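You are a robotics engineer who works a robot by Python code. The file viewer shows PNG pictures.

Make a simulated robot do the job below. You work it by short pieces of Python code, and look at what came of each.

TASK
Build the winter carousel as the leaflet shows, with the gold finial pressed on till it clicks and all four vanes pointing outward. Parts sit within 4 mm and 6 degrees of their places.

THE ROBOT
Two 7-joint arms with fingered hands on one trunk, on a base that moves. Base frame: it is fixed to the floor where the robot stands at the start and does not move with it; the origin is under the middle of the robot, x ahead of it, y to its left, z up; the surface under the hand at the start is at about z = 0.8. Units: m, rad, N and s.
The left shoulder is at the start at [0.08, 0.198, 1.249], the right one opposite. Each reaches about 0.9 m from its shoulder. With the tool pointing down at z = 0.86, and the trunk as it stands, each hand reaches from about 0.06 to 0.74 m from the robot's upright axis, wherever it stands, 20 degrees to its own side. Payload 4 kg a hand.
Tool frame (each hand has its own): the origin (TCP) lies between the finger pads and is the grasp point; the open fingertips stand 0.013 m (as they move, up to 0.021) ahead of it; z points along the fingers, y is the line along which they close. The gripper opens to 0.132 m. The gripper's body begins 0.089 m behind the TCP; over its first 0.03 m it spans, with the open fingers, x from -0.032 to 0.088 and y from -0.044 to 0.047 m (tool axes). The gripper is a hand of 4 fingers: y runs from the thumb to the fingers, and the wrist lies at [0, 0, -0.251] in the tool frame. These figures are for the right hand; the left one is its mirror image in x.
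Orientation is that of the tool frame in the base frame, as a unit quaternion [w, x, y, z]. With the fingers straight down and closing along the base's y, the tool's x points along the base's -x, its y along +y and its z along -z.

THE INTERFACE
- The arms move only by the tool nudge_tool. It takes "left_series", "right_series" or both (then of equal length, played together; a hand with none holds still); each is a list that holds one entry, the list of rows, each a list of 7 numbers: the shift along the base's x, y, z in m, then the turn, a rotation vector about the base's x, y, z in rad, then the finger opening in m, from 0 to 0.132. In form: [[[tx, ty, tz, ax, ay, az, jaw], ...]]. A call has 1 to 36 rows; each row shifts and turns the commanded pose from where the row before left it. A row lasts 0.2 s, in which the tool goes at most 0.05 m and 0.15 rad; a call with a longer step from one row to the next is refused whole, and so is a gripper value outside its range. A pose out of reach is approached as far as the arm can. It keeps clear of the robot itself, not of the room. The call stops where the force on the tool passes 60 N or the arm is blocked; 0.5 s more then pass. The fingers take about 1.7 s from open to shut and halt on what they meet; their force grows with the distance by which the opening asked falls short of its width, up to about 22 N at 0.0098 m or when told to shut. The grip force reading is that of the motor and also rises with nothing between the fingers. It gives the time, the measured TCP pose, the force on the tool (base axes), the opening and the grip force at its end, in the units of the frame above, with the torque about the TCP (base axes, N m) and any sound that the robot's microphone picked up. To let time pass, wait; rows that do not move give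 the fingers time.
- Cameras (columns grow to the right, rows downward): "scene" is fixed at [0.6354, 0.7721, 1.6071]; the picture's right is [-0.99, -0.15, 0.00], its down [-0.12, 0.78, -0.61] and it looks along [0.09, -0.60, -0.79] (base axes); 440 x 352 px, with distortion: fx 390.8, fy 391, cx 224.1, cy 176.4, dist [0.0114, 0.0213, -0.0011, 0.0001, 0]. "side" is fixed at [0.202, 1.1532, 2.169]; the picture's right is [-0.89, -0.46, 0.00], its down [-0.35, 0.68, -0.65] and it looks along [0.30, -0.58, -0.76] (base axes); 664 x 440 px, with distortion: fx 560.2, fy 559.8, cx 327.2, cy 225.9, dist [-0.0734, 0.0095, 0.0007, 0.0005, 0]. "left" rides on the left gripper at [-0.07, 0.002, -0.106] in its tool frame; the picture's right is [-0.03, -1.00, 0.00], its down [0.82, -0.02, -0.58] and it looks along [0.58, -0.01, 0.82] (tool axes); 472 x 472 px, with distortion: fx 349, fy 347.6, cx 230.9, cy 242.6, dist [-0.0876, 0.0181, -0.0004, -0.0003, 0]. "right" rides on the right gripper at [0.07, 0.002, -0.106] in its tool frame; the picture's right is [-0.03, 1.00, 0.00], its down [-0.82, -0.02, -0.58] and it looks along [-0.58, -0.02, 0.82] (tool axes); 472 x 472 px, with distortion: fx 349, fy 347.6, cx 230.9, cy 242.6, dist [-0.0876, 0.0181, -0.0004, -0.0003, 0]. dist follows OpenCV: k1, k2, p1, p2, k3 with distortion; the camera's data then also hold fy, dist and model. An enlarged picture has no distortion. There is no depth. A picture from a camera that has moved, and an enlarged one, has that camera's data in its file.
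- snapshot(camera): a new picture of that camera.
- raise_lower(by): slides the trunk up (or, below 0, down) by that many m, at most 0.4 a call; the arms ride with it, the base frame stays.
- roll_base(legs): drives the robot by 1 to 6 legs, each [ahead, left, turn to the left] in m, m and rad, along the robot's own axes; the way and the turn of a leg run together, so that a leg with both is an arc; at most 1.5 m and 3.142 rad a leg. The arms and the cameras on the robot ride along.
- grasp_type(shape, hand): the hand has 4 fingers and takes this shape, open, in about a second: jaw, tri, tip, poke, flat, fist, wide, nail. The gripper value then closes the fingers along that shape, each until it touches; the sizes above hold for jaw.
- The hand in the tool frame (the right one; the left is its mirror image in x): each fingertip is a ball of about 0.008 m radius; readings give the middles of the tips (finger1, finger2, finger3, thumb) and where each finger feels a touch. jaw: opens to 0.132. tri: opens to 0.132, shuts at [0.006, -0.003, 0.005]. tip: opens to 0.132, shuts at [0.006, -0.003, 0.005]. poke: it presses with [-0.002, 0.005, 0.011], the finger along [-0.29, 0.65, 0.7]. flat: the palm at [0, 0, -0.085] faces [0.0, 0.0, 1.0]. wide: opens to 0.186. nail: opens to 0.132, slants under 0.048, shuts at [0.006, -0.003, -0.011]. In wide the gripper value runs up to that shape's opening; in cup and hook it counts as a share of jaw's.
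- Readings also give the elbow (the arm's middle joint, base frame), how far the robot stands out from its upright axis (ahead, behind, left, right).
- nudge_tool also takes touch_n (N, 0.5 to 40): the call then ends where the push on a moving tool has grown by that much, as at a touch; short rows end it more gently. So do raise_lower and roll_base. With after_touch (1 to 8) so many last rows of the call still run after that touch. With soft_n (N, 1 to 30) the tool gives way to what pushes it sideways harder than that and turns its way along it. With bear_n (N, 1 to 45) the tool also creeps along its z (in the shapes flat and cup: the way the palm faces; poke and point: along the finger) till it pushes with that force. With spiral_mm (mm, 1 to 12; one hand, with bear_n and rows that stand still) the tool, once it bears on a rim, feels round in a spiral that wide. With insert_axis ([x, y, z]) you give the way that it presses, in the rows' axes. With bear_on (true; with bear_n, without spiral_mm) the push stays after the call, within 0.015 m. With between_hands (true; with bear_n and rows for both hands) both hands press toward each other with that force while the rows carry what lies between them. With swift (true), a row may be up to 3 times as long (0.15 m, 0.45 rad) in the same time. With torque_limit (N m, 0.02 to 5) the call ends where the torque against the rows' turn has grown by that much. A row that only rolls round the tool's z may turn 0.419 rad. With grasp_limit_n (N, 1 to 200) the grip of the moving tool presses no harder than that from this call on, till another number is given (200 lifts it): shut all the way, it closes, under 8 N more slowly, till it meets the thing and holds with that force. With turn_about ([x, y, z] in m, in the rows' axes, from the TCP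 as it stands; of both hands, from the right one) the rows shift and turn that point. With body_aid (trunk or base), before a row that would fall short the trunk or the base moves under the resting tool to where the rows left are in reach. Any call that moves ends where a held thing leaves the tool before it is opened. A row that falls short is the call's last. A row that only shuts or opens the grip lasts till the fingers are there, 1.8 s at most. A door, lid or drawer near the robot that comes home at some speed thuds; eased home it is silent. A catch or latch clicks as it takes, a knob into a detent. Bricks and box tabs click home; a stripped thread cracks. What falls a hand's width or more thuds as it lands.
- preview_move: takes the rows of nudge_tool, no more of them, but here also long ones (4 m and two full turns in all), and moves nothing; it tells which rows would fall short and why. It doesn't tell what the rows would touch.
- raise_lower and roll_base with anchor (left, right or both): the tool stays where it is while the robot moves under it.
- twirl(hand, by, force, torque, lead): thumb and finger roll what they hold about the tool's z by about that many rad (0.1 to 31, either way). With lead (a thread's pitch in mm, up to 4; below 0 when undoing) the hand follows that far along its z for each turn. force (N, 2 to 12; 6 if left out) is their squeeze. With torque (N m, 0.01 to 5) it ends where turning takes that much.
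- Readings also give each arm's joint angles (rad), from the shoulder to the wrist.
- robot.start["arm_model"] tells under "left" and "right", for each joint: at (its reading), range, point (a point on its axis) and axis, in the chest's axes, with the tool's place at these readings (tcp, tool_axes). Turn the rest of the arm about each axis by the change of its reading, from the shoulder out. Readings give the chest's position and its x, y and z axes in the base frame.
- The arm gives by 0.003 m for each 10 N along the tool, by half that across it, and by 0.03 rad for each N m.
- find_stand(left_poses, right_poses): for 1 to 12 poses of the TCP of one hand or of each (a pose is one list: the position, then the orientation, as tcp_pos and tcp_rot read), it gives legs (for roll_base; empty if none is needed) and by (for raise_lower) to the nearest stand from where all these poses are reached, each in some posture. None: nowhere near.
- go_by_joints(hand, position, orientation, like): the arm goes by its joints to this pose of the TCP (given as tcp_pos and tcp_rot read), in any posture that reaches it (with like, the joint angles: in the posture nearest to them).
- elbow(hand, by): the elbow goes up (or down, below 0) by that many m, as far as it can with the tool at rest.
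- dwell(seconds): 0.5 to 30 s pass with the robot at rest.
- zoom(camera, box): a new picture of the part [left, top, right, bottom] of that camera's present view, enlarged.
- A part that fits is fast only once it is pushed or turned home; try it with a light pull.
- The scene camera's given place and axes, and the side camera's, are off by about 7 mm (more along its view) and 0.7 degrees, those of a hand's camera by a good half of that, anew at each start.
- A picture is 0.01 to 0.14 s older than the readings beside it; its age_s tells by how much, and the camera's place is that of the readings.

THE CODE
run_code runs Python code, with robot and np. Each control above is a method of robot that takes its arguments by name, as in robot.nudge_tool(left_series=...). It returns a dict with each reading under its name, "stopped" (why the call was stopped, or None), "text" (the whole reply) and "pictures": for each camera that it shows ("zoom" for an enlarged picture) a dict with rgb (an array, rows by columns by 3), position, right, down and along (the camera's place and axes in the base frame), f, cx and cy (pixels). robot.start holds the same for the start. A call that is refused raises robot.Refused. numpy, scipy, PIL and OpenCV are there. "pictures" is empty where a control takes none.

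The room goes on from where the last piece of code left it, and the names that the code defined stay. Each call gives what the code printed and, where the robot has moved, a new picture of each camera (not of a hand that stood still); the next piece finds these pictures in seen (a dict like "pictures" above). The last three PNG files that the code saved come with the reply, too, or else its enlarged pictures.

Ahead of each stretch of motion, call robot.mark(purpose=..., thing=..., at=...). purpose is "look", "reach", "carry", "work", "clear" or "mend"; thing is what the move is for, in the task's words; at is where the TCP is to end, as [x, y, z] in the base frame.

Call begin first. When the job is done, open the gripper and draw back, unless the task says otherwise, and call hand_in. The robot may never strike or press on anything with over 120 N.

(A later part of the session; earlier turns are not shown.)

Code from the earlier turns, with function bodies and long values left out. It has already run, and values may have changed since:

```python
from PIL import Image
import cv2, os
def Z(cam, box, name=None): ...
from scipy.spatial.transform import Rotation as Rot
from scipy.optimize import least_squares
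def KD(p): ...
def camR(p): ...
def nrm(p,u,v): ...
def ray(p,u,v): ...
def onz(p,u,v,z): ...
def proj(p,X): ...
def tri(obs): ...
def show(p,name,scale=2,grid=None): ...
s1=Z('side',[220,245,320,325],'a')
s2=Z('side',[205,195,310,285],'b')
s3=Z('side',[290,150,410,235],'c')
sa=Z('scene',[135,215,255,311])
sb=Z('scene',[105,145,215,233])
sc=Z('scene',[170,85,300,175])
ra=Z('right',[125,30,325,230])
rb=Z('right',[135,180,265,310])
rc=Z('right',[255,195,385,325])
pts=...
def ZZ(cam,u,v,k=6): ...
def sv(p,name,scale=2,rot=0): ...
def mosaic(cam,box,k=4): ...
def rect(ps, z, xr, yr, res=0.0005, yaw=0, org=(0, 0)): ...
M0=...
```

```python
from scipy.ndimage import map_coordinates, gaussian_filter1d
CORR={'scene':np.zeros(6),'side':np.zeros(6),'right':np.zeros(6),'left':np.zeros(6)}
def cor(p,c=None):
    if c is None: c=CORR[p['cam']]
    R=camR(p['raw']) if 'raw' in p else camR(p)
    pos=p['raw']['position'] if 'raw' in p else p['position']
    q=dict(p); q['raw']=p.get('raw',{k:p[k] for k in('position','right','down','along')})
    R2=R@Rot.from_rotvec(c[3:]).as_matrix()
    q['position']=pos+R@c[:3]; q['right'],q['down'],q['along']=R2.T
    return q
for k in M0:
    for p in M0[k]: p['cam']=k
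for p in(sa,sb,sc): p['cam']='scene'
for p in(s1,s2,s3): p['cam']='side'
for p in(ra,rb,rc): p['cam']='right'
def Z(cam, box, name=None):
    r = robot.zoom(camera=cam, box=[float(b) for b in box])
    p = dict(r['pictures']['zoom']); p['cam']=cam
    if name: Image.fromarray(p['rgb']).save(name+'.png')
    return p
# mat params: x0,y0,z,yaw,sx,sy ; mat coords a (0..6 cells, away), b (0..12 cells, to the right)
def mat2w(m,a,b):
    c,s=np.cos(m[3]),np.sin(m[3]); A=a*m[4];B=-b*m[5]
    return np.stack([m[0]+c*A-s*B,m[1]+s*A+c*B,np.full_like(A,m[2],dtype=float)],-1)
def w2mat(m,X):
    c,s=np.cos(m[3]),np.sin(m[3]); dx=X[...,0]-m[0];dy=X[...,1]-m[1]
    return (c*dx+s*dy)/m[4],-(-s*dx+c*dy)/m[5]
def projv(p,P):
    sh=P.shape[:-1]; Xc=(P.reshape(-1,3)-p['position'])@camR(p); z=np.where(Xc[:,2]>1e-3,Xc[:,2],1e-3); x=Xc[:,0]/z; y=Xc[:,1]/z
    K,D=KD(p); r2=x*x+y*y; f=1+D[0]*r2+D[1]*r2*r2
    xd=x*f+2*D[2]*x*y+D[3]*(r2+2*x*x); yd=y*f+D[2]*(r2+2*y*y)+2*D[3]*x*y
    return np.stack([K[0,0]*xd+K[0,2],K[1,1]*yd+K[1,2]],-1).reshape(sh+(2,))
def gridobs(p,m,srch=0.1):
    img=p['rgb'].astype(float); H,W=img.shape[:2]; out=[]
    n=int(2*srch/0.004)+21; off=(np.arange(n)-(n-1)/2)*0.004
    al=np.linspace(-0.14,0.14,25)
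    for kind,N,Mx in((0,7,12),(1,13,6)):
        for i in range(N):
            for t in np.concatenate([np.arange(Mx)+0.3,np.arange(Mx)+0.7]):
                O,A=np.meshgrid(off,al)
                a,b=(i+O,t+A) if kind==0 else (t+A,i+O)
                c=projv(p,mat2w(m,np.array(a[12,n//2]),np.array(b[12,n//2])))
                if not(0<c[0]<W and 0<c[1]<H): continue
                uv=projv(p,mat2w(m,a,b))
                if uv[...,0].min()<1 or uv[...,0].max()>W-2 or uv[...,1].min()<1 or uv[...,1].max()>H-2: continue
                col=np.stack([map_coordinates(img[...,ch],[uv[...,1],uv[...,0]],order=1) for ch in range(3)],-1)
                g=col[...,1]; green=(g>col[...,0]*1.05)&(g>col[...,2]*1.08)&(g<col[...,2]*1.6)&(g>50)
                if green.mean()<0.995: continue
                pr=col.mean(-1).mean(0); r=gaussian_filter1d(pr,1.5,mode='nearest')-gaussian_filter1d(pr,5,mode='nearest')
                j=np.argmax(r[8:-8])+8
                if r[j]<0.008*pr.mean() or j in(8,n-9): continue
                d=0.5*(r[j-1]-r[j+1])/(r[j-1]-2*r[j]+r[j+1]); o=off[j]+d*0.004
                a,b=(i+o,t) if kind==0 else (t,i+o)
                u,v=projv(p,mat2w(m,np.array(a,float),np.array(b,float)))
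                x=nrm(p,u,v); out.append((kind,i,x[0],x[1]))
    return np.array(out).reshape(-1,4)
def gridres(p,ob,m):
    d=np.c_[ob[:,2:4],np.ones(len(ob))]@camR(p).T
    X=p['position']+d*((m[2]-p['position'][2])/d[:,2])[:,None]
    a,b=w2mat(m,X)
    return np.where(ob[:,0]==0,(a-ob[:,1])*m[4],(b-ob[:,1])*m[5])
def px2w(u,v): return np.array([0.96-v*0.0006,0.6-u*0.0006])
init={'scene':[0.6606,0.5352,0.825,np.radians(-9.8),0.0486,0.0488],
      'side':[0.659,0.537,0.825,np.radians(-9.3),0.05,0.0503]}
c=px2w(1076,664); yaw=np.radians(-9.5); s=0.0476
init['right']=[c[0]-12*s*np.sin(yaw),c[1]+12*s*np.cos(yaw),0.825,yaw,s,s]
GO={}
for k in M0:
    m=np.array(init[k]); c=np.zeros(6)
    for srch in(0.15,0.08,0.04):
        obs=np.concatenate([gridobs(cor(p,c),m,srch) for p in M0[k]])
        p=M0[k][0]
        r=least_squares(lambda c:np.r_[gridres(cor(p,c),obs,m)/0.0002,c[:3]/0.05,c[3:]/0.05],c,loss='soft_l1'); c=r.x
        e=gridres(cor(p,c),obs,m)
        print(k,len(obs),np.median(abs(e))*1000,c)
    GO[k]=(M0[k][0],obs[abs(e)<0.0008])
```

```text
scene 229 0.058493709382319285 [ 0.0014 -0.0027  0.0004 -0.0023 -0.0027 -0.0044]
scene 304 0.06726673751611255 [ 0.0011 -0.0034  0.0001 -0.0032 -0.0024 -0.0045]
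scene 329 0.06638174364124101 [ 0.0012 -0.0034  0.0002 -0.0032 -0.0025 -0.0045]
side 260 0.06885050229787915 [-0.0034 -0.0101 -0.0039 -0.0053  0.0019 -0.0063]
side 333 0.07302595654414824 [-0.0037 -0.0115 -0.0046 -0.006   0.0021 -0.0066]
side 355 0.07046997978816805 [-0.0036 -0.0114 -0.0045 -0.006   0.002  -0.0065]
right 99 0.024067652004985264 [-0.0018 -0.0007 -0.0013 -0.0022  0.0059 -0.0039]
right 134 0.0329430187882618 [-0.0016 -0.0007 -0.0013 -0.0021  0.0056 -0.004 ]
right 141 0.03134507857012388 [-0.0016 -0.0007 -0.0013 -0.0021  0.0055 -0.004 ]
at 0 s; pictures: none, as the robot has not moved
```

```python
GOBS=[GO['scene'],GO['side'],GO['right']]
PTS=[]  # (pic,u,v,X known,sigma)
MAT=np.array([0.66,0.535,0.82,np.radians(-9.5),0.05,0.05])
def solve(extra=None,verbose=True):
    global MAT
    cams=['scene','side','right']
    sig={'scene':np.array([.005,.005,.008,.008,.008,.008]),'side':np.array([.005,.005,.008,.008,.008,.008]),'right':np.array([.0025,.0025,.004,.004,.004,.004])}
    def f(x):
        m=x[:6]; C={k:x[6+6*i:12+6*i] for i,k in enumerate(cams)}; r=[]
        for p,ob in GOBS: r.append(gridres(cor(p,C[p['cam']]),ob,m)/0.0003)
        for p,u,v,X,s in PTS:
            o,d=ray(cor(p,C[p['cam']]),u,v); r.append(np.cross(d,X-o)/s)
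        for k in cams: r.append(C[k]/sig[k])
        return np.concatenate(r)
    x0=np.r_[MAT,np.concatenate([CORR[k] for k in cams])]
    r=least_squares(f,x0,x_scale=0.001); MAT=r.x[:6]
    sd=np.sqrt(np.diag(np.linalg.inv(r.jac.T@r.jac)))
    for i,k in enumerate(cams): CORR[k]=r.x[6+6*i:12+6*i]
    if verbose:
        print('mat',np.round(MAT,5).tolist(),np.degrees(MAT[3]),sd[:6])
        for i,k in enumerate(cams): print(k,CORR[k],sd[6+6*i:12+6*i])
        print([round(float(np.std(gridres(cor(p),ob,MAT)))*1000,3) for p,ob in GOBS])
solve()
def q2R(q): return Rot.from_quat([q[1],q[2],q[3],q[0]]).as_matrix()
def R2q(R):
    q=Rot.from_matrix(R).as_quat(); return np.array([q[3],q[0],q[1],q[2]])
def tips(st,h='right'):
    return np.array(st[h+'_tcp_pos'])+np.array(st[h+'_fingertips'])@q2R(st[h+'_tcp_rot']).T
def ZP(cam,X,k=6):
    base=dict(LAST[cam]); base['cam']=cam
    u,v=proj(cor(base),np.array(X,float))[0]
    return ZZ(cam,u,v,k)
LAST=dict(robot.start['pictures'])
def overlay(p,Xs,scale=2,rad=None,col=(255,0,255)):
    im=cv2.resize(p['rgb'],None,fx=scale,fy=scale,interpolation=cv2.INTER_CUBIC); q=cor(p)
    for X in np.atleast_2d(Xs):
        u,v=(proj(q,X)[0]+0.5)*scale-0.5
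        if abs(u)>5000 or abs(v)>5000: continue
        cv2.drawMarker(im,(int(round(u)),int(round(v))),col,cv2.MARKER_CROSS,8,1)
        if rad: cv2.circle(im,(int(round(u)),int(round(v))),int(rad/((X-q['position'])@q['along'])*q['f']*scale),col,1)
    return im
st=robot.start
T=tips(st); TL=tips(st,'left')
f1=ZP('scene',T[2:].mean(0)); f2=ZP('side',T.mean(0),6); f3=ZP('scene',TL.mean(0),4)
sv(overlay(f1,T,2,0.008),'a',1);sv(overlay(f2,T,2,0.008),'b',1);sv(overlay(f3,TL,2,0.008),'c',1)
```

```text
mat [0.66314, 0.54228, 0.81036, -0.17056, 0.04995, 0.04995] -9.772579411164786 [0.0025 0.0027 0.0036 0.0027 0.0002 0.0002]
scene [ 0.0008  0.0008 -0.0125 -0.006  -0.0066 -0.0037] [0.0026 0.0025 0.0039 0.0004 0.0017 0.0021]
side [-0.0048  0.0014  0.0106 -0.0068  0.0002  0.0022] [0.0032 0.0024 0.0067 0.0004 0.0018 0.0021]
right [-0.0011 -0.0006 -0.0016 -0.0021  0.0026 -0.0002] [0.0023 0.0022 0.0032 0.0007 0.0017 0.0022]
[0.05, 0.079, 0.045]
at 0 s; pictures: a.png, b.png, c.png
```

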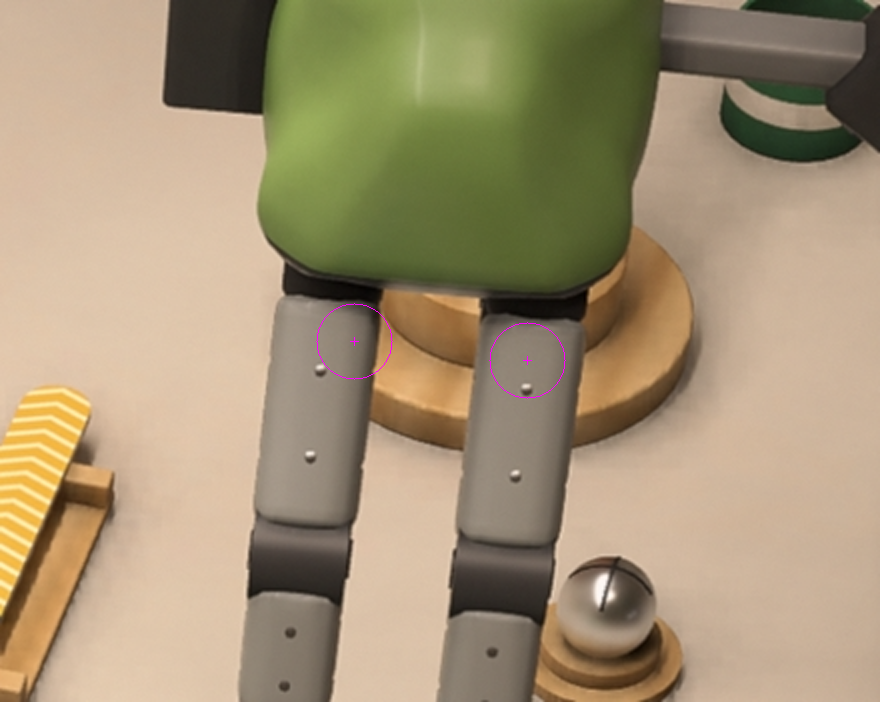

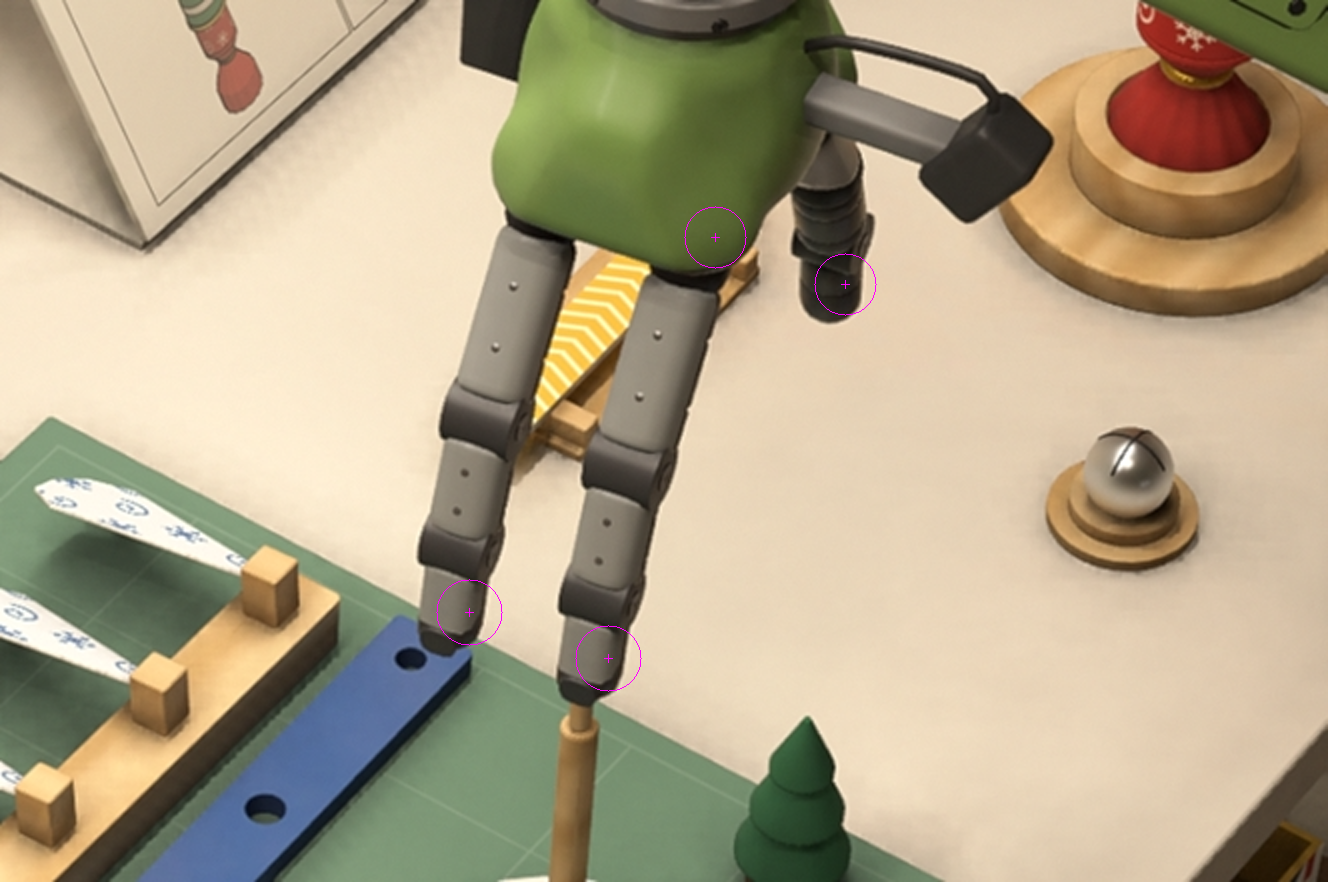

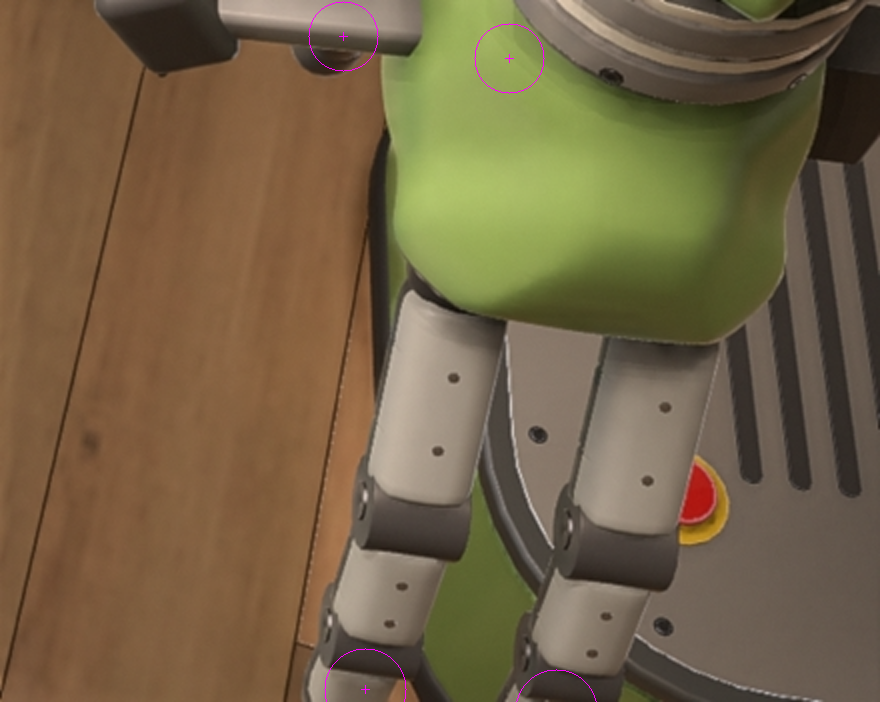

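```python
f1=ZP('scene',T[:2].mean(0)); f3=ZP('scene',TL[:2].mean(0),6)
g=[ZP('right',T[i],5) for i in range(4)]
sv(overlay(f1,T,2,0.008),'a',1);sv(overlay(f3,TL,2,0.008),'b',1)
im=np.vstack([np.hstack([overlay(g[3],T,1,0.008),overlay(g[0],T,1,0.008)]),np.hstack([overlay(g[2],T,1,0.008),overlay(g[1],T,1,0.008)])])
im=(255*(im/255.)**0.6).astype(np.uint8)
sv(im,'c',1)
```

```text
at 0 s; pictures: a.png, b.png, c.png
```

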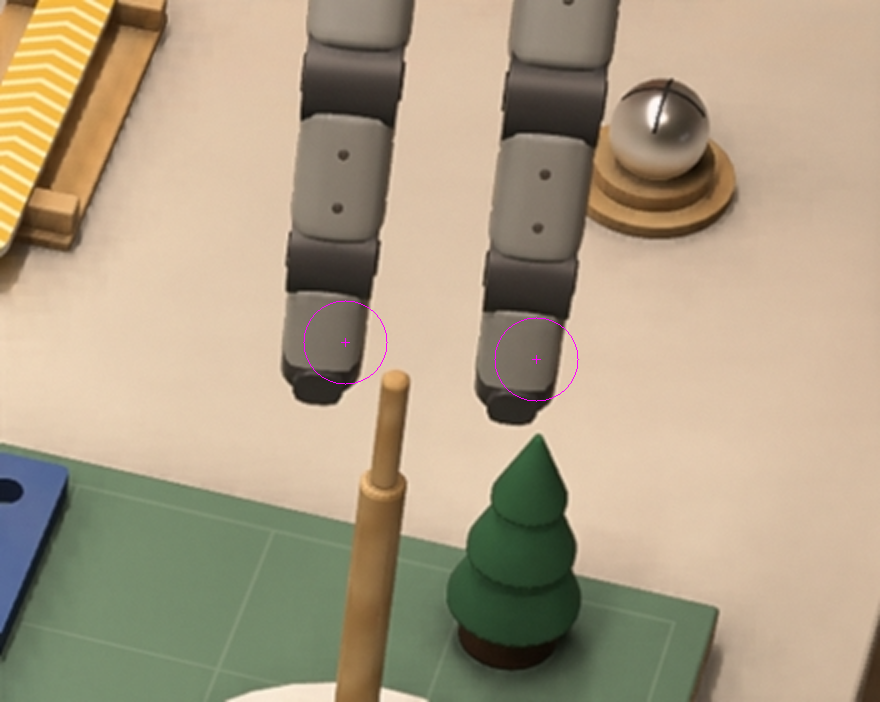

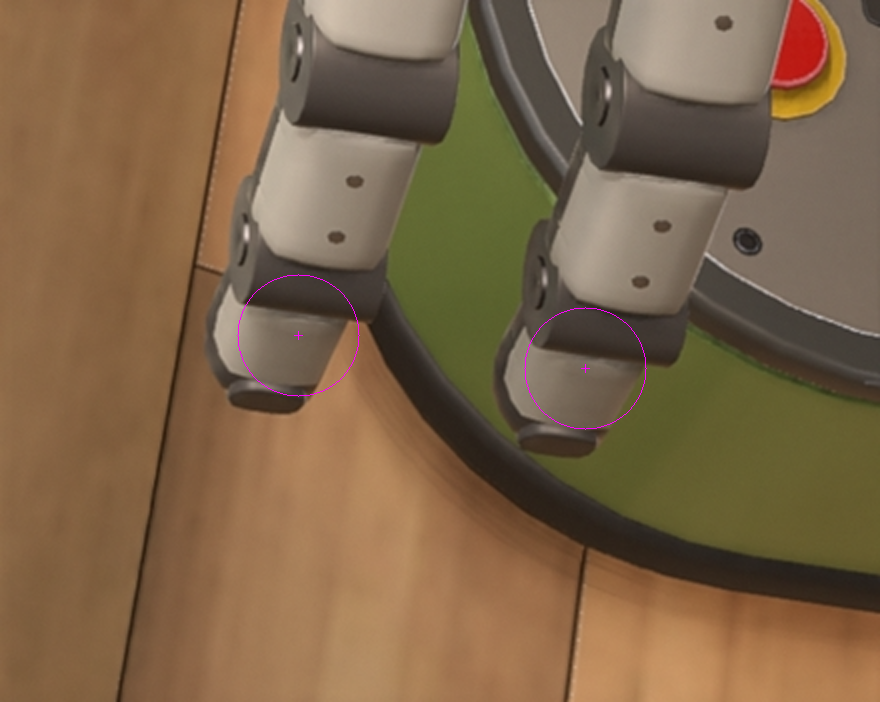

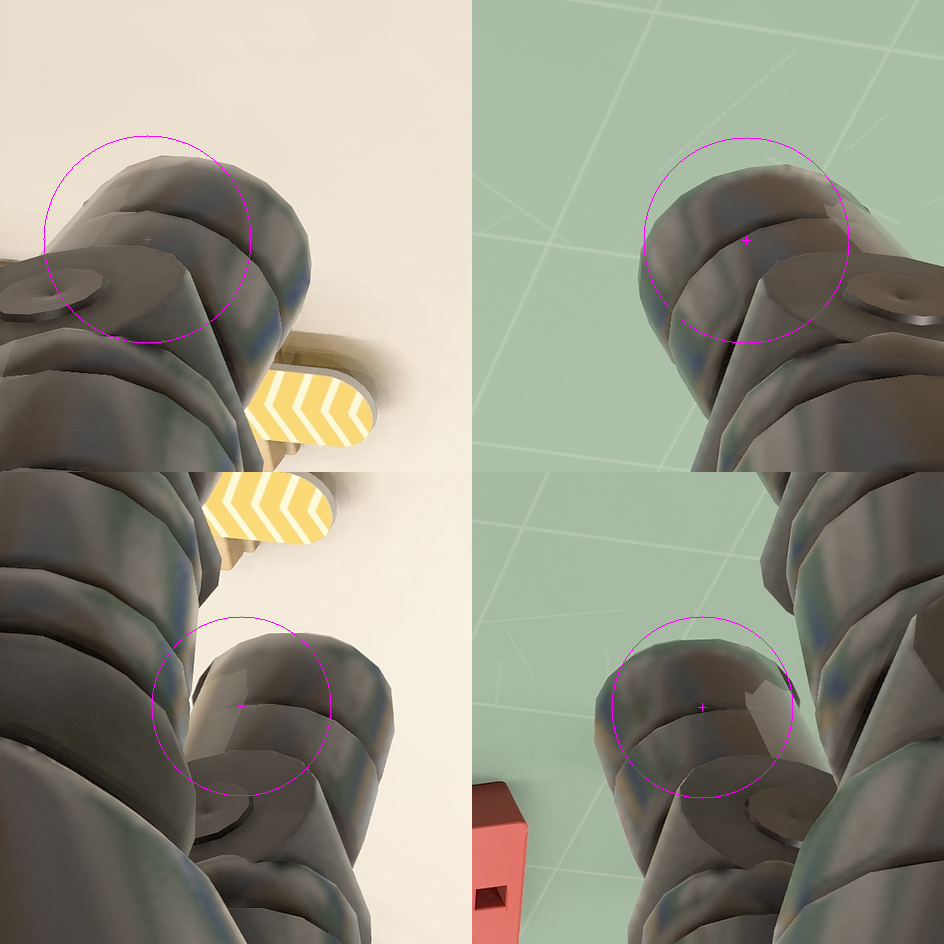

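```python
f2['cam']='side'
PTS=[(g[3],205,258,T[3],.0015),(g[0],273,268,T[0],.0015),(g[2],303,250,T[2],.0015),(g[1],214,255,T[1],.0015),
 (f1,322/2,362/2,T[1],.002),(f1,514/2,380/2,T[0],.002),(f2,450/2,622/2,T[1],.002),(f2,591/2,670/2,T[0],.002),(f2,830/2,292/2,T[3],.002),
 (f3,272/2,350/2,TL[1],.003),(f3,558/2,390/2,TL[0],.003)]
solve()
def tric(obs): return tri([(cor(p),u,v) for p,u,v in obs])
for k,v in pts.items():
    X,e=tric(v); print(k,X,'h=%.1f'%((X[2]-MAT[2])*1000),np.array(e)*1000)
b1=Z('side',[330,220,664,440],'a'); b2=Z('scene',[220,150,440,352],'b'); b3=Z('left',[250,100,472,322],'c')
```

```text
mat [0.66014, 0.53933, 0.81372, -0.172, 0.04985, 0.04986] -9.854807734642062 [0.0011 0.0014 0.0012 0.0021 0.0002 0.0001]
scene [ 0.0039 -0.0026 -0.0121 -0.006  -0.0056 -0.0026] [0.0016 0.001  0.0026 0.0004 0.0014 0.0017]
side [-0.0022 -0.001   0.0117 -0.0067  0.0012  0.0033] [0.0025 0.001  0.0047 0.0004 0.0014 0.0017]
right [-0.0029 -0.0019 -0.0059 -0.002   0.0018  0.001 ] [0.0008 0.0006 0.001  0.0007 0.0014 0.0018]
[0.05, 0.079, 0.044]
pin_top [0.7709 0.4283 0.8528] h=39.0 [0.1198 0.1198]
pegA_top [0.7582 0.3596 0.845 ] h=31.3 [0.1669 0.1669]
pegB_top [0.7821 0.499  0.8455] h=31.8 [0.1302 0.1302]
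finial_tip [0.6594 0.4526 0.8555] h=41.8 [0.1757 0.1757]
post1_top [0.8409 0.293  0.9293] h=115.6 [0.4636 0.4636]
post2_top [0.8281 0.2475 0.9307] h=116.9 [0.1683 0.1683]
hat [0.8979 0.2954 0.8715] h=57.8 [0.225 0.225]
hub_c [0.8515 0.1617 0.8299] h=16.2 [0.1026 0.1093 0.0699]
br_c [0.7328 0.0073 0.8217] h=8.0 [0.0541 0.0576 0.0477]
br_1 [ 0.7218 -0.0625  0.8216] h=7.9 [0.2254 0.2882 0.0803]
br_2 [0.7439 0.0773 0.8216] h=7.9 [0.3111 0.1583 0.2392]
tree_tip [ 0.5969 -0.0402  0.8778] h=64.1 [0.5061 0.0723 0.5591]
rot_top [0.6306 0.0396 0.9615] h=147.7 [0.1126 0.1126]
rpeg1 [0.6645 0.0361 0.8276] h=13.9 [0.244  0.0865 0.168 ]
rpeg2 [0.5971 0.0428 0.8282] h=14.5 [0.1099 0.2311 0.3232]
at 0 s; pictures: a.png, b.png, c.png
```

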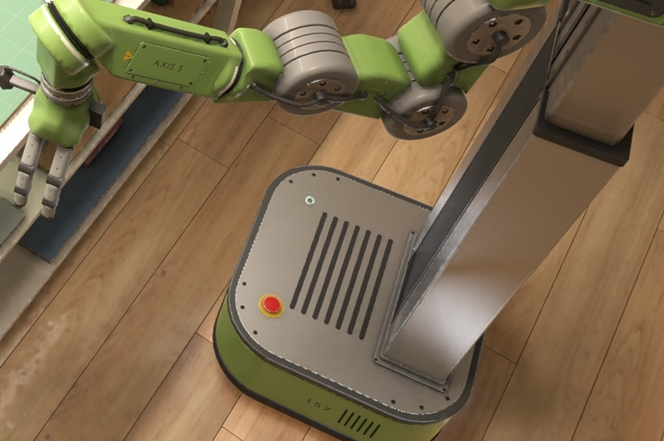

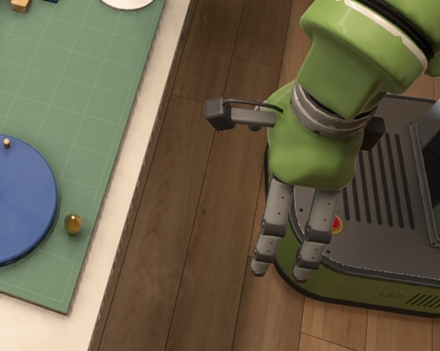

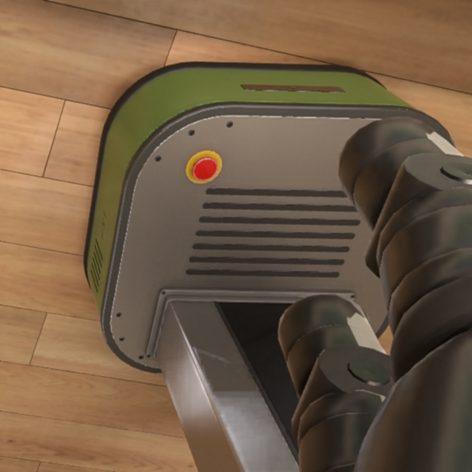

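```python
for z in (0.03,0.06): print('base front',onz(b3,250,63,z),onz(b3,86,220,z))
for z in (0.80,0.81): print('table edge',onz(cor(b2),186,10,z),onz(cor(b2),90,345,z))
for z in (0.1,0.15,0.2): print('shelf',onz(cor(b1),20,315,z),onz(cor(b1),170,110,z))
def Rdown(yaw): return Rot.from_euler('z',yaw).as_matrix()@np.diag([-1.,1,-1])
def pose(p,yawdeg): return [float(x) for x in list(p)+list(R2q(Rdown(np.radians(yawdeg))))]
C=np.array([0.771,0.4285])
ps=[pose([0.6306,0.0396,0.93],0),pose([0.597,-0.04,0.84],0),pose([0.898,0.295,0.84],0),pose([0.898,0.295,0.98],0),pose([0.8515,0.1617,0.825],0),pose([C[0],C[1],1.05],0),pose([C[0],C[1],1.0],90),pose([C[0],C[1],1.0],-90),pose([0.80,0.43,0.86],0),pose([0.782,0.499,1.0],0),pose([0.659,0.4526,0.84],0),pose([0.76,-0.06,0.85],0)]
r=robot.find_stand(right_poses=ps); print(r['text'])
b4=Z('side',[150,250,450,440],'a'); b5=Z('left',[200,0,472,200],'b')
```

```text
base front [0.2243 0.0146 0.03  ] [-0.0553  0.2325  0.03  ]
base front [0.2327 0.0271 0.06  ] [-0.0391  0.2389  0.06  ]
table edge [0.5325 0.0622 0.8   ] [0.6215 0.5775 0.8   ]
table edge [0.5337 0.071  0.81  ] [0.6216 0.58   0.81  ]
shelf [0.5869 0.2958 0.1   ] [ 0.4982 -0.3153  0.1   ]
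shelf [0.5777 0.3165 0.15  ] [ 0.4911 -0.2798  0.15  ]
shelf [0.5685 0.3371 0.2   ] [ 0.4841 -0.2443  0.2   ]
legs: [[0.3, 0.375, 0.0], [0.0, 0.0, 0.262]]
by: 0.1
at 0 s; pictures: scene, side, a.png, b.png
```

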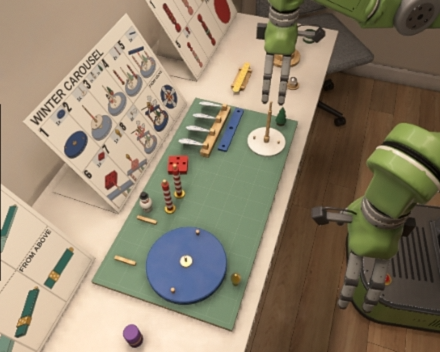

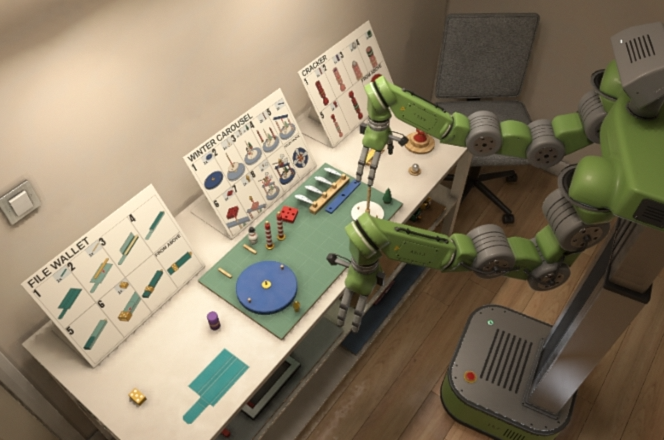

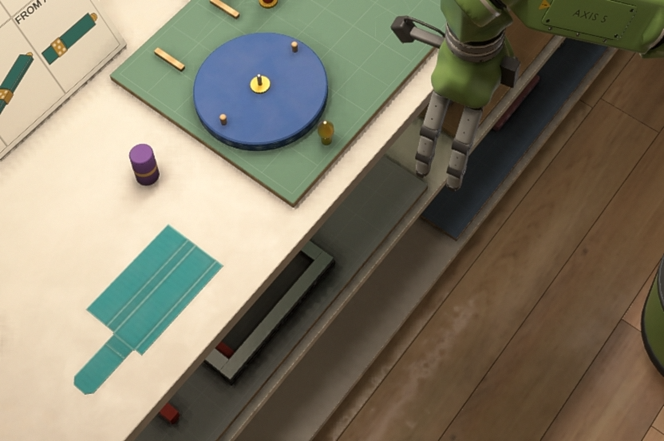

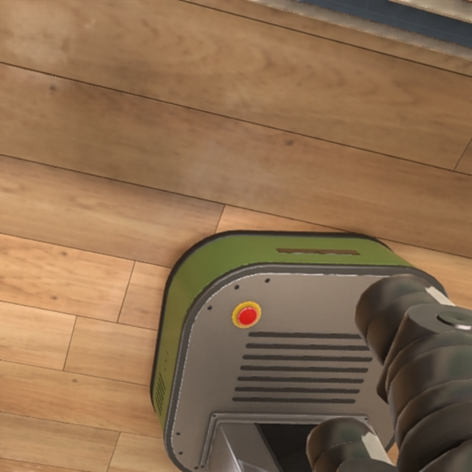

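```python
AM=robot.start['arm_model']
def fk(h,q):
    m=AM[h]; R=np.eye(3); t=np.zeros(3); P=[]
    for i in range(7):
        a=np.array(m['axis'][i]); a=a/np.linalg.norm(a); p=np.array(m['point'][i]); P.append(R@p+t)
        Ri=Rot.from_rotvec(a*(q[i]-m['at'][i])).as_matrix()
        t=t+R@(p-Ri@p); R=R@Ri
    return R@np.array(m['tcp'])+t, R@np.array(m['tool_axes']).T, np.array(P)
def ik(h,p,R,q0,mg=0.03):
    lo,hi=np.array(AM[h]['range']).T; lo=lo+mg;hi=hi-mg
    def f(q):
        pp,RR,_=fk(h,q); return np.r_[(pp-p)*10,Rot.from_matrix(RR@R.T).as_rotvec()*2,(q-q0)*0.002]
    r=least_squares(f,np.clip(q0,lo+1e-4,hi-1e-4),bounds=(lo,hi),max_nfev=60)
    return r.x,np.linalg.norm(r.fun[:6])
q0=np.array(AM['right']['at'])
for dz in(-0.45,-0.4,-0.35,-0.3,-0.25,-0.2,-0.15,-0.1):
    s=''
    for r_ in np.arange(0.2,0.70,0.025):
        q,e=ik('right',np.array([0.076+r_,-0.1995,dz]),Rdown(0),q0); s+='#' if e<0.005 else '.'
    print(dz,s)
print(np.arange(0.2,0.70,0.025))
```

```text
-0.45 #################...
-0.4 ##################..
-0.35 ..################..
-0.3 .........#########..
-0.25 ...........#######..
-0.2 ............######..
-0.15 ...............###..
-0.1 ................##..
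[0.2   0.225 0.25  0.275 0.3   0.325 0.35  0.375 0.4   0.425 0.45  0.475 0.5   0.525 0.55  0.575 0.6   0.625 0.65  0.675]
at 0 s; pictures: none, as the robot has not moved
```

```python
for dz in(-0.62,-0.58,-0.54,-0.5):
    s=''
    for r_ in np.arange(0.2,0.70,0.025):
        q,e=ik('right',np.array([0.076+r_,-0.1995,dz]),Rdown(0),q0); s+='#' if e<0.005 else '.'
    print(dz,s)
Xv=[0.775,0.065,0.84]
v1=ZP('right',Xv); v2=ZP('scene',Xv); v3=ZP('side',Xv)
sv(v1,'a');sv(v2,'b');sv(v3,'c')
```

```text
-0.62 ##############......
-0.58 ###############.....
-0.54 ################....
-0.5 ################....
at 0 s; pictures: a.png, b.png, c.png
```

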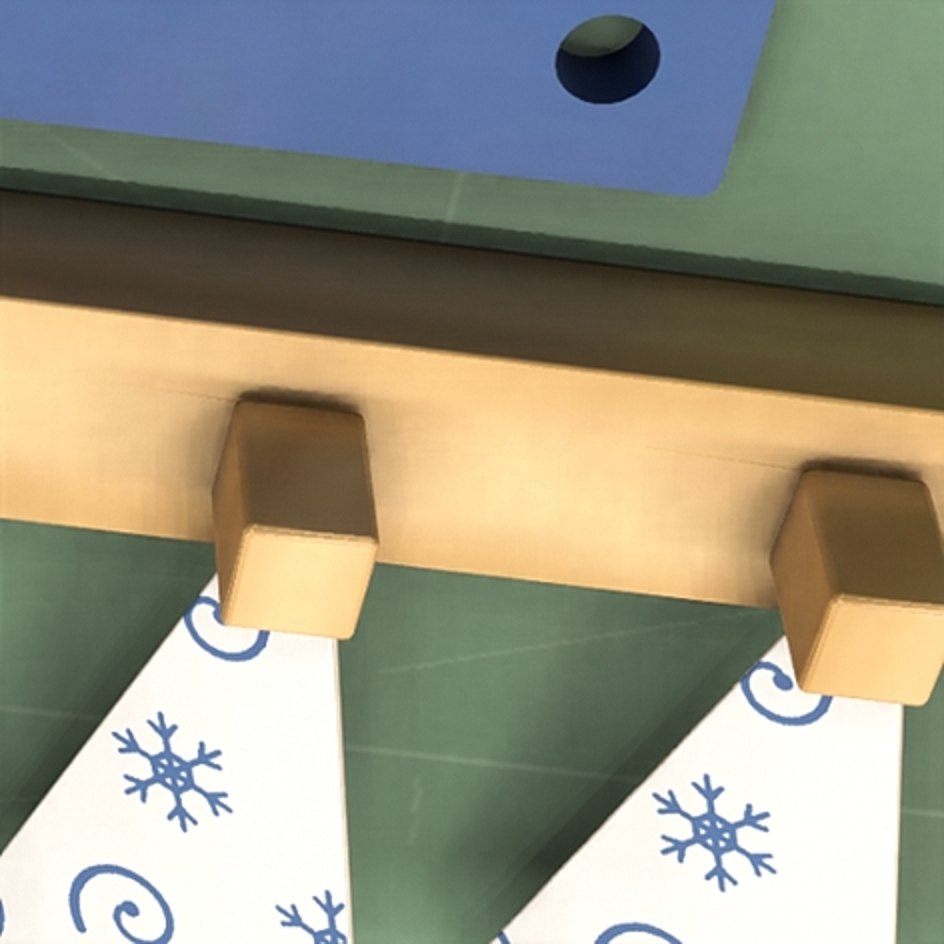

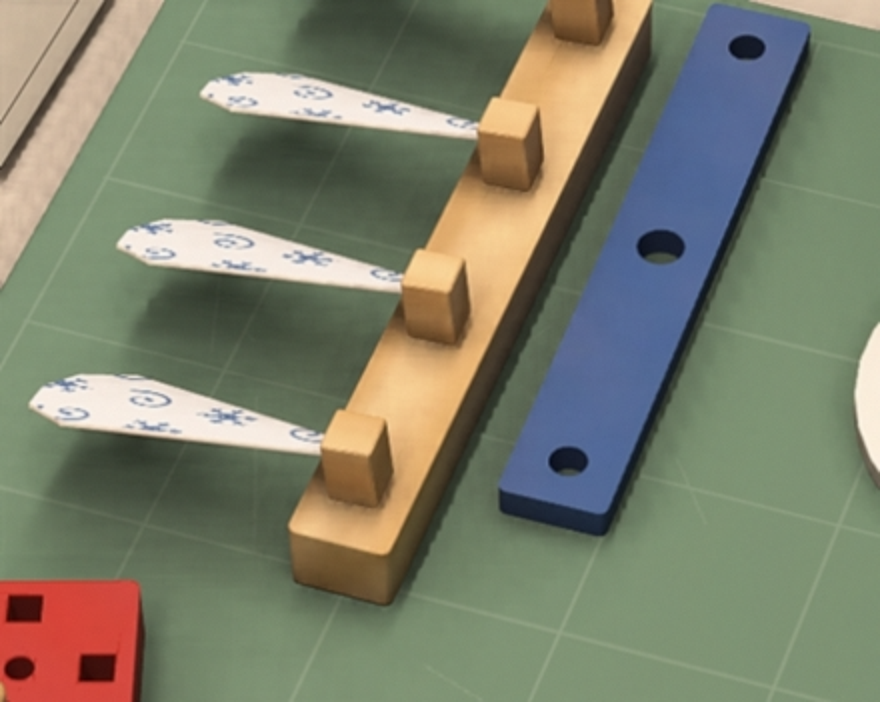

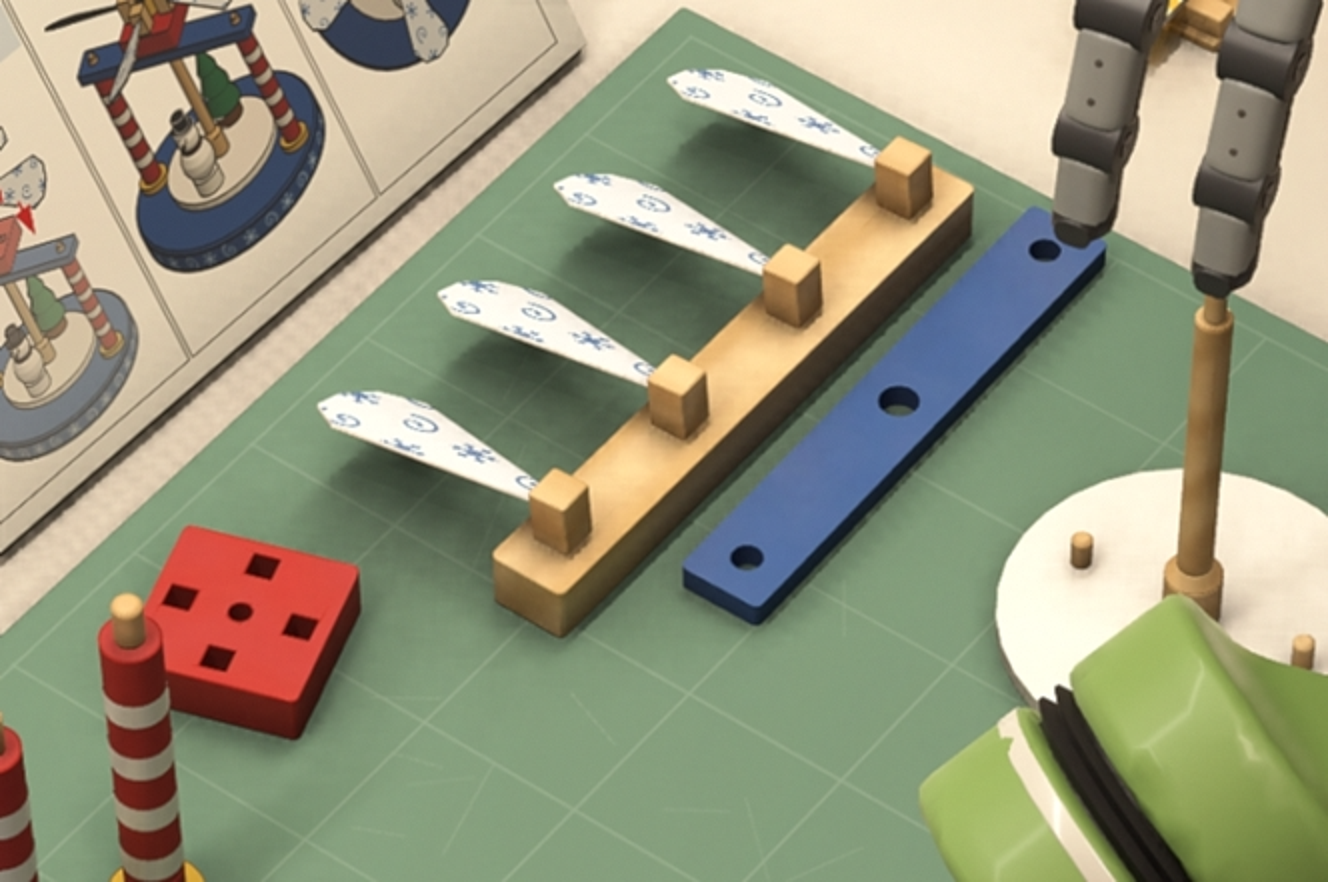

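```python
def solve(verbose=True):
    global MAT
    cams=['scene','side','right']
    sig={'scene':np.array([.005,.005,.010,.008,.008,.008]),'side':np.array([.005,.005,.010,.008,.008,.008]),'right':np.array([.003,.003,.005,.004,.004,.004])}
    nh=[i for i,(p,ob) in enumerate(GOBS) if p['cam']=='right']
    def f(x):
        m=np.r_[x[:4],0.05,0.05]; C={k:x[4+6*i:10+6*i] for i,k in enumerate(cams)}; r=[]
        for i,(p,ob) in enumerate(GOBS):
            c=C[p['cam']]
            if i in nh:
                n=x[22+6*nh.index(i):28+6*nh.index(i)]; c=c+n; r.append(n/(p.get('ps',1)*np.array([.0003]*3+[.001]*3)))
            r.append(gridres(cor(p,c),ob,m)/0.00015)
        for p,u,v,X,s in PTS:
            o,d=ray(cor(p,C[p['cam']]),u,v); r.append(np.cross(d,X-o)/s)
        for k in cams: r.append(C[k]/sig[k])
        for fn in EXTRA: r.append(np.atleast_1d(fn(m,C)))
        return np.concatenate(r)
    x0=np.r_[MAT[:4],np.concatenate([CORR[k] for k in cams]),np.zeros(6*len(nh))]
    r=least_squares(f,x0,x_scale=0.001); MAT=np.r_[r.x[:4],.05,.05]
    sd=np.sqrt(np.diag(np.linalg.inv(r.jac.T@r.jac)))
    for i,k in enumerate(cams): CORR[k]=r.x[4+6*i:10+6*i]
    if verbose:
        print('mat',np.round(MAT,5).tolist(),np.degrees(MAT[3]),sd[:4]*1000)
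        for i,k in enumerate(cams): print(k,CORR[k]*1000,sd[4+6*i:10+6*i]*1000)
        print('pose noise',r.x[22:].reshape(-1,6)*1000)
EXTRA=[]
solve()
def Rz(a): return Rot.from_euler('z',a).as_matrix()
def m2w(X): return np.asarray(X,float)@Rz(MAT[3]).T+MAT[:3]
def w2m(X): return (np.asarray(X,float)-MAT[:3])@Rz(MAT[3])
def mc(p):
    # camera in the mat frame
    if 'matpose' in p:
        q=dict(p); q['position'],R=p['matpose']
    else:
        q=cor(p); R=Rz(MAT[3]).T@camR(q); q['position']=w2m(q['position'])
    q['right'],q['down'],q['along']=R.T
    return q
def trim(obs): return tri([(mc(p),u,v) for p,u,v in obs])
def onzm(p,u,v,z): return onz(mc(p),u,v,z)
# --- edge primitives (object frame) ; each returns points, tangents given camera position in object frame
def circ(z,r,c=(0,0),side='all',n=28):
    def f(cam):
        a0=np.arctan2(cam[1]-c[1],cam[0]-c[0])
        a=a0+{'all':np.linspace(-np.pi,np.pi,n,endpoint=False),'front':np.linspace(-1.35,1.35,n//2),'back':np.pi+np.linspace(-1.35,1.35,n//2)}[side]
        return np.c_[c[0]+r*np.cos(a),c[1]+r*np.sin(a),np.full(len(a),z)],np.c_[-np.sin(a),np.cos(a),0*a]
    return f
def cyl(z0,z1,r,c=(0,0),n=8):
    def f(cam):
        d=np.hypot(cam[0]-c[0],cam[1]-c[1]); a0=np.arctan2(cam[1]-c[1],cam[0]-c[0]); da=np.arccos(min(r/d,1))
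        zs=np.linspace(z0,z1,n); P=[np.c_[np.full(n,c[0]+r*np.cos(a)),np.full(n,c[1]+r*np.sin(a)),zs] for a in(a0+da,a0-da)]
        return np.vstack(P),np.tile([0,0,1.],(2*n,1))
    return f
def sph(z,r,c=(0,0),rng=(-3.14,3.14),n=16):
    def f(cam):
        C=np.array([c[0],c[1],z]); d=cam-C; L=np.linalg.norm(d); d=d/L
        e1=np.array([0,0,1.])-d*d[2]; e1/=np.linalg.norm(e1); e2=np.cross(d,e1); a=np.linspace(rng[0],rng[1],n)
        rr=r*np.sqrt(1-(r/L)**2)
        return C+d*r*r/L+rr*(np.outer(np.cos(a),e1)+np.outer(np.sin(a),e2)),-np.outer(np.sin(a),e1)+np.outer(np.cos(a),e2)
    return f
def seg(a,b,n=8,m=0.12,vis=None):
    a=np.array(a,float);b=np.array(b,float)
    def f(cam):
        t=np.linspace(m,1-m,n)[:,None]; P=a+(b-a)*t; T=np.tile((b-a)/np.linalg.norm(b-a),(n,1))
        if vis is not None and not vis(cam): T=T*0
        return P,T
    return f
def rectl(z,hx,hy,c=(0,0),n=8):
    K=[(c[0]+sx*hx,c[1]+sy*hy,z) for sx,sy in((1,1),(-1,1),(-1,-1),(1,-1))]
    return [seg(K[i],K[(i+1)%4],n) for i in range(4)]
def box(z0,z1,hx,hy,c=(0,0),n=8,bottom=True,vert=True):
    L=rectl(z1,hx,hy,c,n); S=((1,1),(-1,1),(-1,-1),(1,-1))
    for i in range(4):
        s,t=S[i],S[(i+1)%4]; nx,ny=(s[0]+t[0])/2,(s[1]+t[1])/2
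        if bottom: L.append(seg((c[0]+s[0]*hx,c[1]+s[1]*hy,z0),(c[0]+t[0]*hx,c[1]+t[1]*hy,z0),n,vis=lambda cam,nx=nx,ny=ny:(cam[0]-c[0])*nx+(cam[1]-c[1])*ny>0.25*abs(cam[2])+hx))
        if vert: L.append(seg((c[0]+s[0]*hx,c[1]+s[1]*hy,z0),(c[0]+s[0]*hx,c[1]+s[1]*hy,z1),4,0.2,vis=lambda cam,s=s:((cam[0]-c[0])*s[0]>0)!=((cam[1]-c[1])*s[1]>0)))
    return L
def objR(d): return Rot.from_rotvec([d.get('rx',0),d.get('ry',0),0]).as_matrix()@Rz(d.get('yaw',0))
def samples(model,d,q):
    R=objR(d); t=np.array([d['x'],d['y'],d['z']]); cam=(q['position']-t)@R
    out=[f(cam) for f in model(d)]
    P=np.vstack([o[0] for o in out])@R.T+t; T=np.vstack([o[1] for o in out])@R.T
    return P,T
def findedges(p,q,P,T,w):
    if 'sm' not in p: p['sm']=cv2.GaussianBlur((p['rgb'].astype(np.float32)/255)**0.8*255,(0,0),0.8)
    img=p['sm']; H,W=img.shape[:2]
    uv=projv(q,P); tv=projv(q,P+T*1e-4)-uv; L=np.linalg.norm(tv,axis=1); ok=L>1e-9; tv=tv/np.maximum(L,1e-9)[:,None]; nv=np.c_[-tv[:,1],tv[:,0]]
    ppm=q['f']/((P-q['position'])@q['along']); wp=max(float(np.median(w*ppm)),2.0)
    s=np.arange(-np.ceil(wp)-1,np.ceil(wp)+1.01,0.5)
    G=uv[:,None,None]+nv[:,None,None]*s[None,:,None,None]+tv[:,None,None]*np.array([-1.5,0,1.5])[None,None,:,None]
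    ok&=(G[...,0].min((1,2))>0)&(G[...,0].max((1,2))<W-1)&(G[...,1].min((1,2))>0)&(G[...,1].max((1,2))<H-1)
    col=np.stack([map_coordinates(img[...,c],[G[...,1],G[...,0]],order=1,mode='nearest').mean(2) for c in range(3)],-1)
    g=np.linalg.norm(col[:,2:]-col[:,:-2],axis=-1); ss=s[1:-1]
    sc_=g*np.exp(-0.5*(ss/wp)**2); pk=np.zeros_like(g,bool); pk[:,1:-1]=(g[:,1:-1]>=g[:,:-2])&(g[:,1:-1]>=g[:,2:]); sc_=sc_*pk
    j=np.clip(sc_.argmax(1),1,len(ss)-2); i=np.arange(len(P)); den=g[i,j-1]-2*g[i,j]+g[i,j+1]
    off=ss[j]+0.5*np.clip(0.5*(g[i,j-1]-g[i,j+1])/np.where(abs(den)>1e-6,den,-1),-1,1)
    ok&=(sc_[i,j]>4)
    if 'mask' in p:
        ok&=~p['mask'][np.clip(uv[:,1].astype(int),0,H-1),np.clip(uv[:,0].astype(int),0,W-1)]
    return uv+nv*off[:,None],nv,ok,ppm
def fit(model,d,free,pics,ws=(0.0015,0.0008,0.0005),prior={},draw=None,verbose=True,pad=0.006,size=460):
    d=dict(d); qs=[mc(p) for p in pics]; d0=dict(d)
    for w in ws:
        E=[findedges(p,q,*samples(model,d,q),w) for p,q in zip(pics,qs)]
        def f(x):
            dd=dict(d); dd.update(zip(free,x)); r=[]
            for q,(e,nv,ok,ppm) in zip(qs,E):
                P,T=samples(model,dd,q); r.append((((projv(q,P)-e)*nv).sum(1)/np.maximum(ppm*0.00008,0.5))[ok])
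            r.append([(dd[k]-d0[k])/prior.get(k,0.02 if k not in('yaw','rx','ry') else 0.2) for k in free])
            return np.concatenate(r)
        if not free: break
        r=least_squares(f,[d[k] for k in free],loss='cauchy',f_scale=max(1,w/0.0006),x_scale=[0.01 if k in('yaw','rx','ry') else 0.001 for k in free]); d.update(zip(free,map(float,r.x)))
    if free and verbose:
        sd=np.sqrt(np.abs(np.diag(np.linalg.pinv(r.jac.T@r.jac))))
        print(' '.join('%s=%.2f(%.2f)'%(k,*(np.array([d[k],s])*(57.296 if k in('yaw','rx','ry') else 1000))) for k,s in zip(free,sd)),'| n=%d inl=%.2f'%(len(r.fun),np.mean(abs(r.fun)<2)))
    if draw:
        ims=[]
        for p,q,(e,nv,ok,ppm) in zip(pics,qs,E):
            P,T=samples(model,d,q); vis=np.linalg.norm(T,axis=1)>0; uv=projv(q,P); H,W=p['rgb'].shape[:2]
            u2=np.clip(uv[vis],0,[W,H]); lo=u2.min(0);hi=u2.max(0); c=(lo+hi)/2; hw=(hi-lo).max()/2+pad*np.median(ppm); k=size/(2*hw)
            A=np.array([[k,0,size/2-k*c[0]],[0,k,size/2-k*c[1]]]); im=cv2.warpAffine(p['rgb'],A,(size,size),flags=cv2.INTER_CUBIC)
            for a,b,o in zip(uv[vis],e[vis],ok[vis]):
                good=o and np.linalg.norm(a-b)<2*max(0.5,np.median(ppm)*0.00008)
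                cv2.circle(im,tuple(int(round(x)) for x in A@[*a,1]),1,(0,255,255) if good else (255,0,255),-1)
            ims.append(im)
        rows=[ims[i:i+3] for i in range(0,len(ims),3)]
        if len(rows)>1: rows[-1]+=[ims[0]*0]*(3-len(rows[-1]))
        Image.fromarray(np.vstack([np.hstack(r) for r in rows])).save(draw+'.png')
    return d
def views(Xm,cams=('right','scene','side'),k=6):
    return [ZP(c,m2w(Xm),(k[c] if isinstance(k,dict) else k)) for c in cams]
PM={k:trim(v)[0] for k,v in pts.items()}
for k,v in PM.items(): print(k,v*1000)
def m_hub(d): return box(0,d['h'],d['a'],d['a'],vert=False)+[circ(d['h'],d['r'],n=16)]+sum([rectl(d['h'],d['s'],d['s'],(d['e']*i,d['e']*j),3) for i,j in((1,0),(0,1),(-1,0),(0,-1))],[])
Vh=views(PM['hub_c'],k={'right':5,'scene':6,'side':6})
X=PM['hub_c']; e=trim([(sb,319,72),(s2,511,95),(rc,356.5,336)])[0]; print(e-X)
HUB=fit(m_hub,dict(x=X[0],y=X[1],z=0,yaw=np.arctan2(*(X-e)[[1,0]]),h=.016,a=.023,r=.003,s=.0035,e=.0155),['x','y','yaw','h','a','r','s','e'],Vh,draw='a')
def m_bridge(d): return box(0,d['h'],d['w'],d['l'],n=16,vert=False)+[circ(d['h'],d['r0']),circ(d['h'],d['r'],(0,d['e'])),circ(d['h'],d['r'],(0,-d['e']))]
X=PM['br_c']; e=PM['br_2']-PM['br_1']; Vb=views(X,k={'right':2.4,'scene':5,'side':6})
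BR=fit(m_bridge,dict(x=X[0],y=X[1],z=0,yaw=-np.arctan2(e[0],e[1]),h=.008,w=.012,l=.083,r0=.0055,r=.0045,e=.071),['x','y','yaw','h','w','l','r0','r','e'],Vb,draw='b')
blk=[trim([(v1,877/2,652/2),(v2,356/2,430/2),(v3,559/2,490/2)]),trim([(v1,299/2,581/2),(v2,436/2,271/2),(v3,678/2,375/2)])]
print(blk)
print('rack corners',trim([(v2,385/2,553/2),(v3,565/2,594/2)]),trim([(v2,290/2,525/2),(v3,494/2,556/2)]))
print('tip',trim([(v2,29/2,405/2),(v3,317/2,408/2)]))
```

```text
mat [0.6603, 0.54053, 0.81302, -0.1719, 0.05, 0.05] -9.849257589457013 [1.1061 0.7538 0.9491 2.1447]
scene [  3.5806  -2.1856 -14.6015  -6.0288  -5.7415  -2.6326] [1.5366 0.6871 1.0439 0.1755 1.3107 1.7096]
side [-2.3963 -0.6871  7.2228 -6.7377  1.0849  3.2414] [2.4682 0.7216 1.0691 0.1843 1.3888 1.6427]
right [-3.2319 -1.8973 -6.0956 -1.94    1.8134  0.8366] [0.743  0.6053 0.9985 1.0133 1.5479 1.9024]
pose noise [[-0.0413  0.0186  0.0014 -0.1789  0.0895  0.0932]]
pin_top [128.5126 -90.7268  39.1514]
pegA_top [ 127.7387 -160.7863   31.3481]
pegB_top [127.4511 -18.8916  31.89  ]
finial_tip [ 14.1415 -85.8149  41.9554]
post1_top [ 220.9061 -212.4006  115.9177]
post2_top [ 216.0469 -259.5305  117.287 ]
hat [ 276.8593 -200.1744   57.94  ]
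hub_c [ 253.8972 -340.3307   16.169 ]
br_c [ 163.1309 -513.1779    7.9796]
br_1 [ 164.2677 -584.079     7.8807]
br_2 [ 162.0937 -442.127     7.9061]
tree_tip [  36.9579 -583.509    64.2964]
rot_top [  56.5457 -498.8431  148.1459]
rpeg1 [  90.708  -496.4867   13.9412]
rpeg2 [  22.8869 -501.4928   14.56  ]
[-0.0183 -0.0063  0.0006]
x=253.93(0.03) y=-340.44(0.02) yaw=18.81(0.07) h=16.05(0.03) a=25.00(0.02) r=3.26(0.03) s=3.85(0.02) e=16.99(0.03) | n=319 inl=0.96
x=163.19(0.03) y=-513.25(0.03) yaw=0.80(0.02) h=7.90(0.04) w=13.09(0.03) l=84.05(0.03) r0=5.58(0.04) r=4.34(0.03) e=71.02(0.04) | n=532 inl=0.98
[(array([ 0.2014, -0.4117,  0.0361]), [np.float64(0.0004671203762351655), np.float64(0.000360308325422531), np.float64(0.0005114097294982792)]), (array([ 0.2011, -0.4635,  0.0361]), [np.float64(0.0003910781941457356), np.float64(0.00032833803478101863), np.float64(8.169446996567595e-05)])]
rack corners (array([ 0.1906, -0.3996,  0.0121]), [np.float64(1.589517293615552e-05), np.float64(1.58951729361162e-05)]) (array([ 0.2117, -0.396 ,  0.017 ]), [np.float64(0.0004884671813993024), np.float64(0.0004884671813993651)])
tip (array([ 0.2747, -0.3998,  0.0308]), [np.float64(0.0003327948433349674), np.float64(0.0003327948433349016)])
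at 0 s; pictures: a.png, b.png
```

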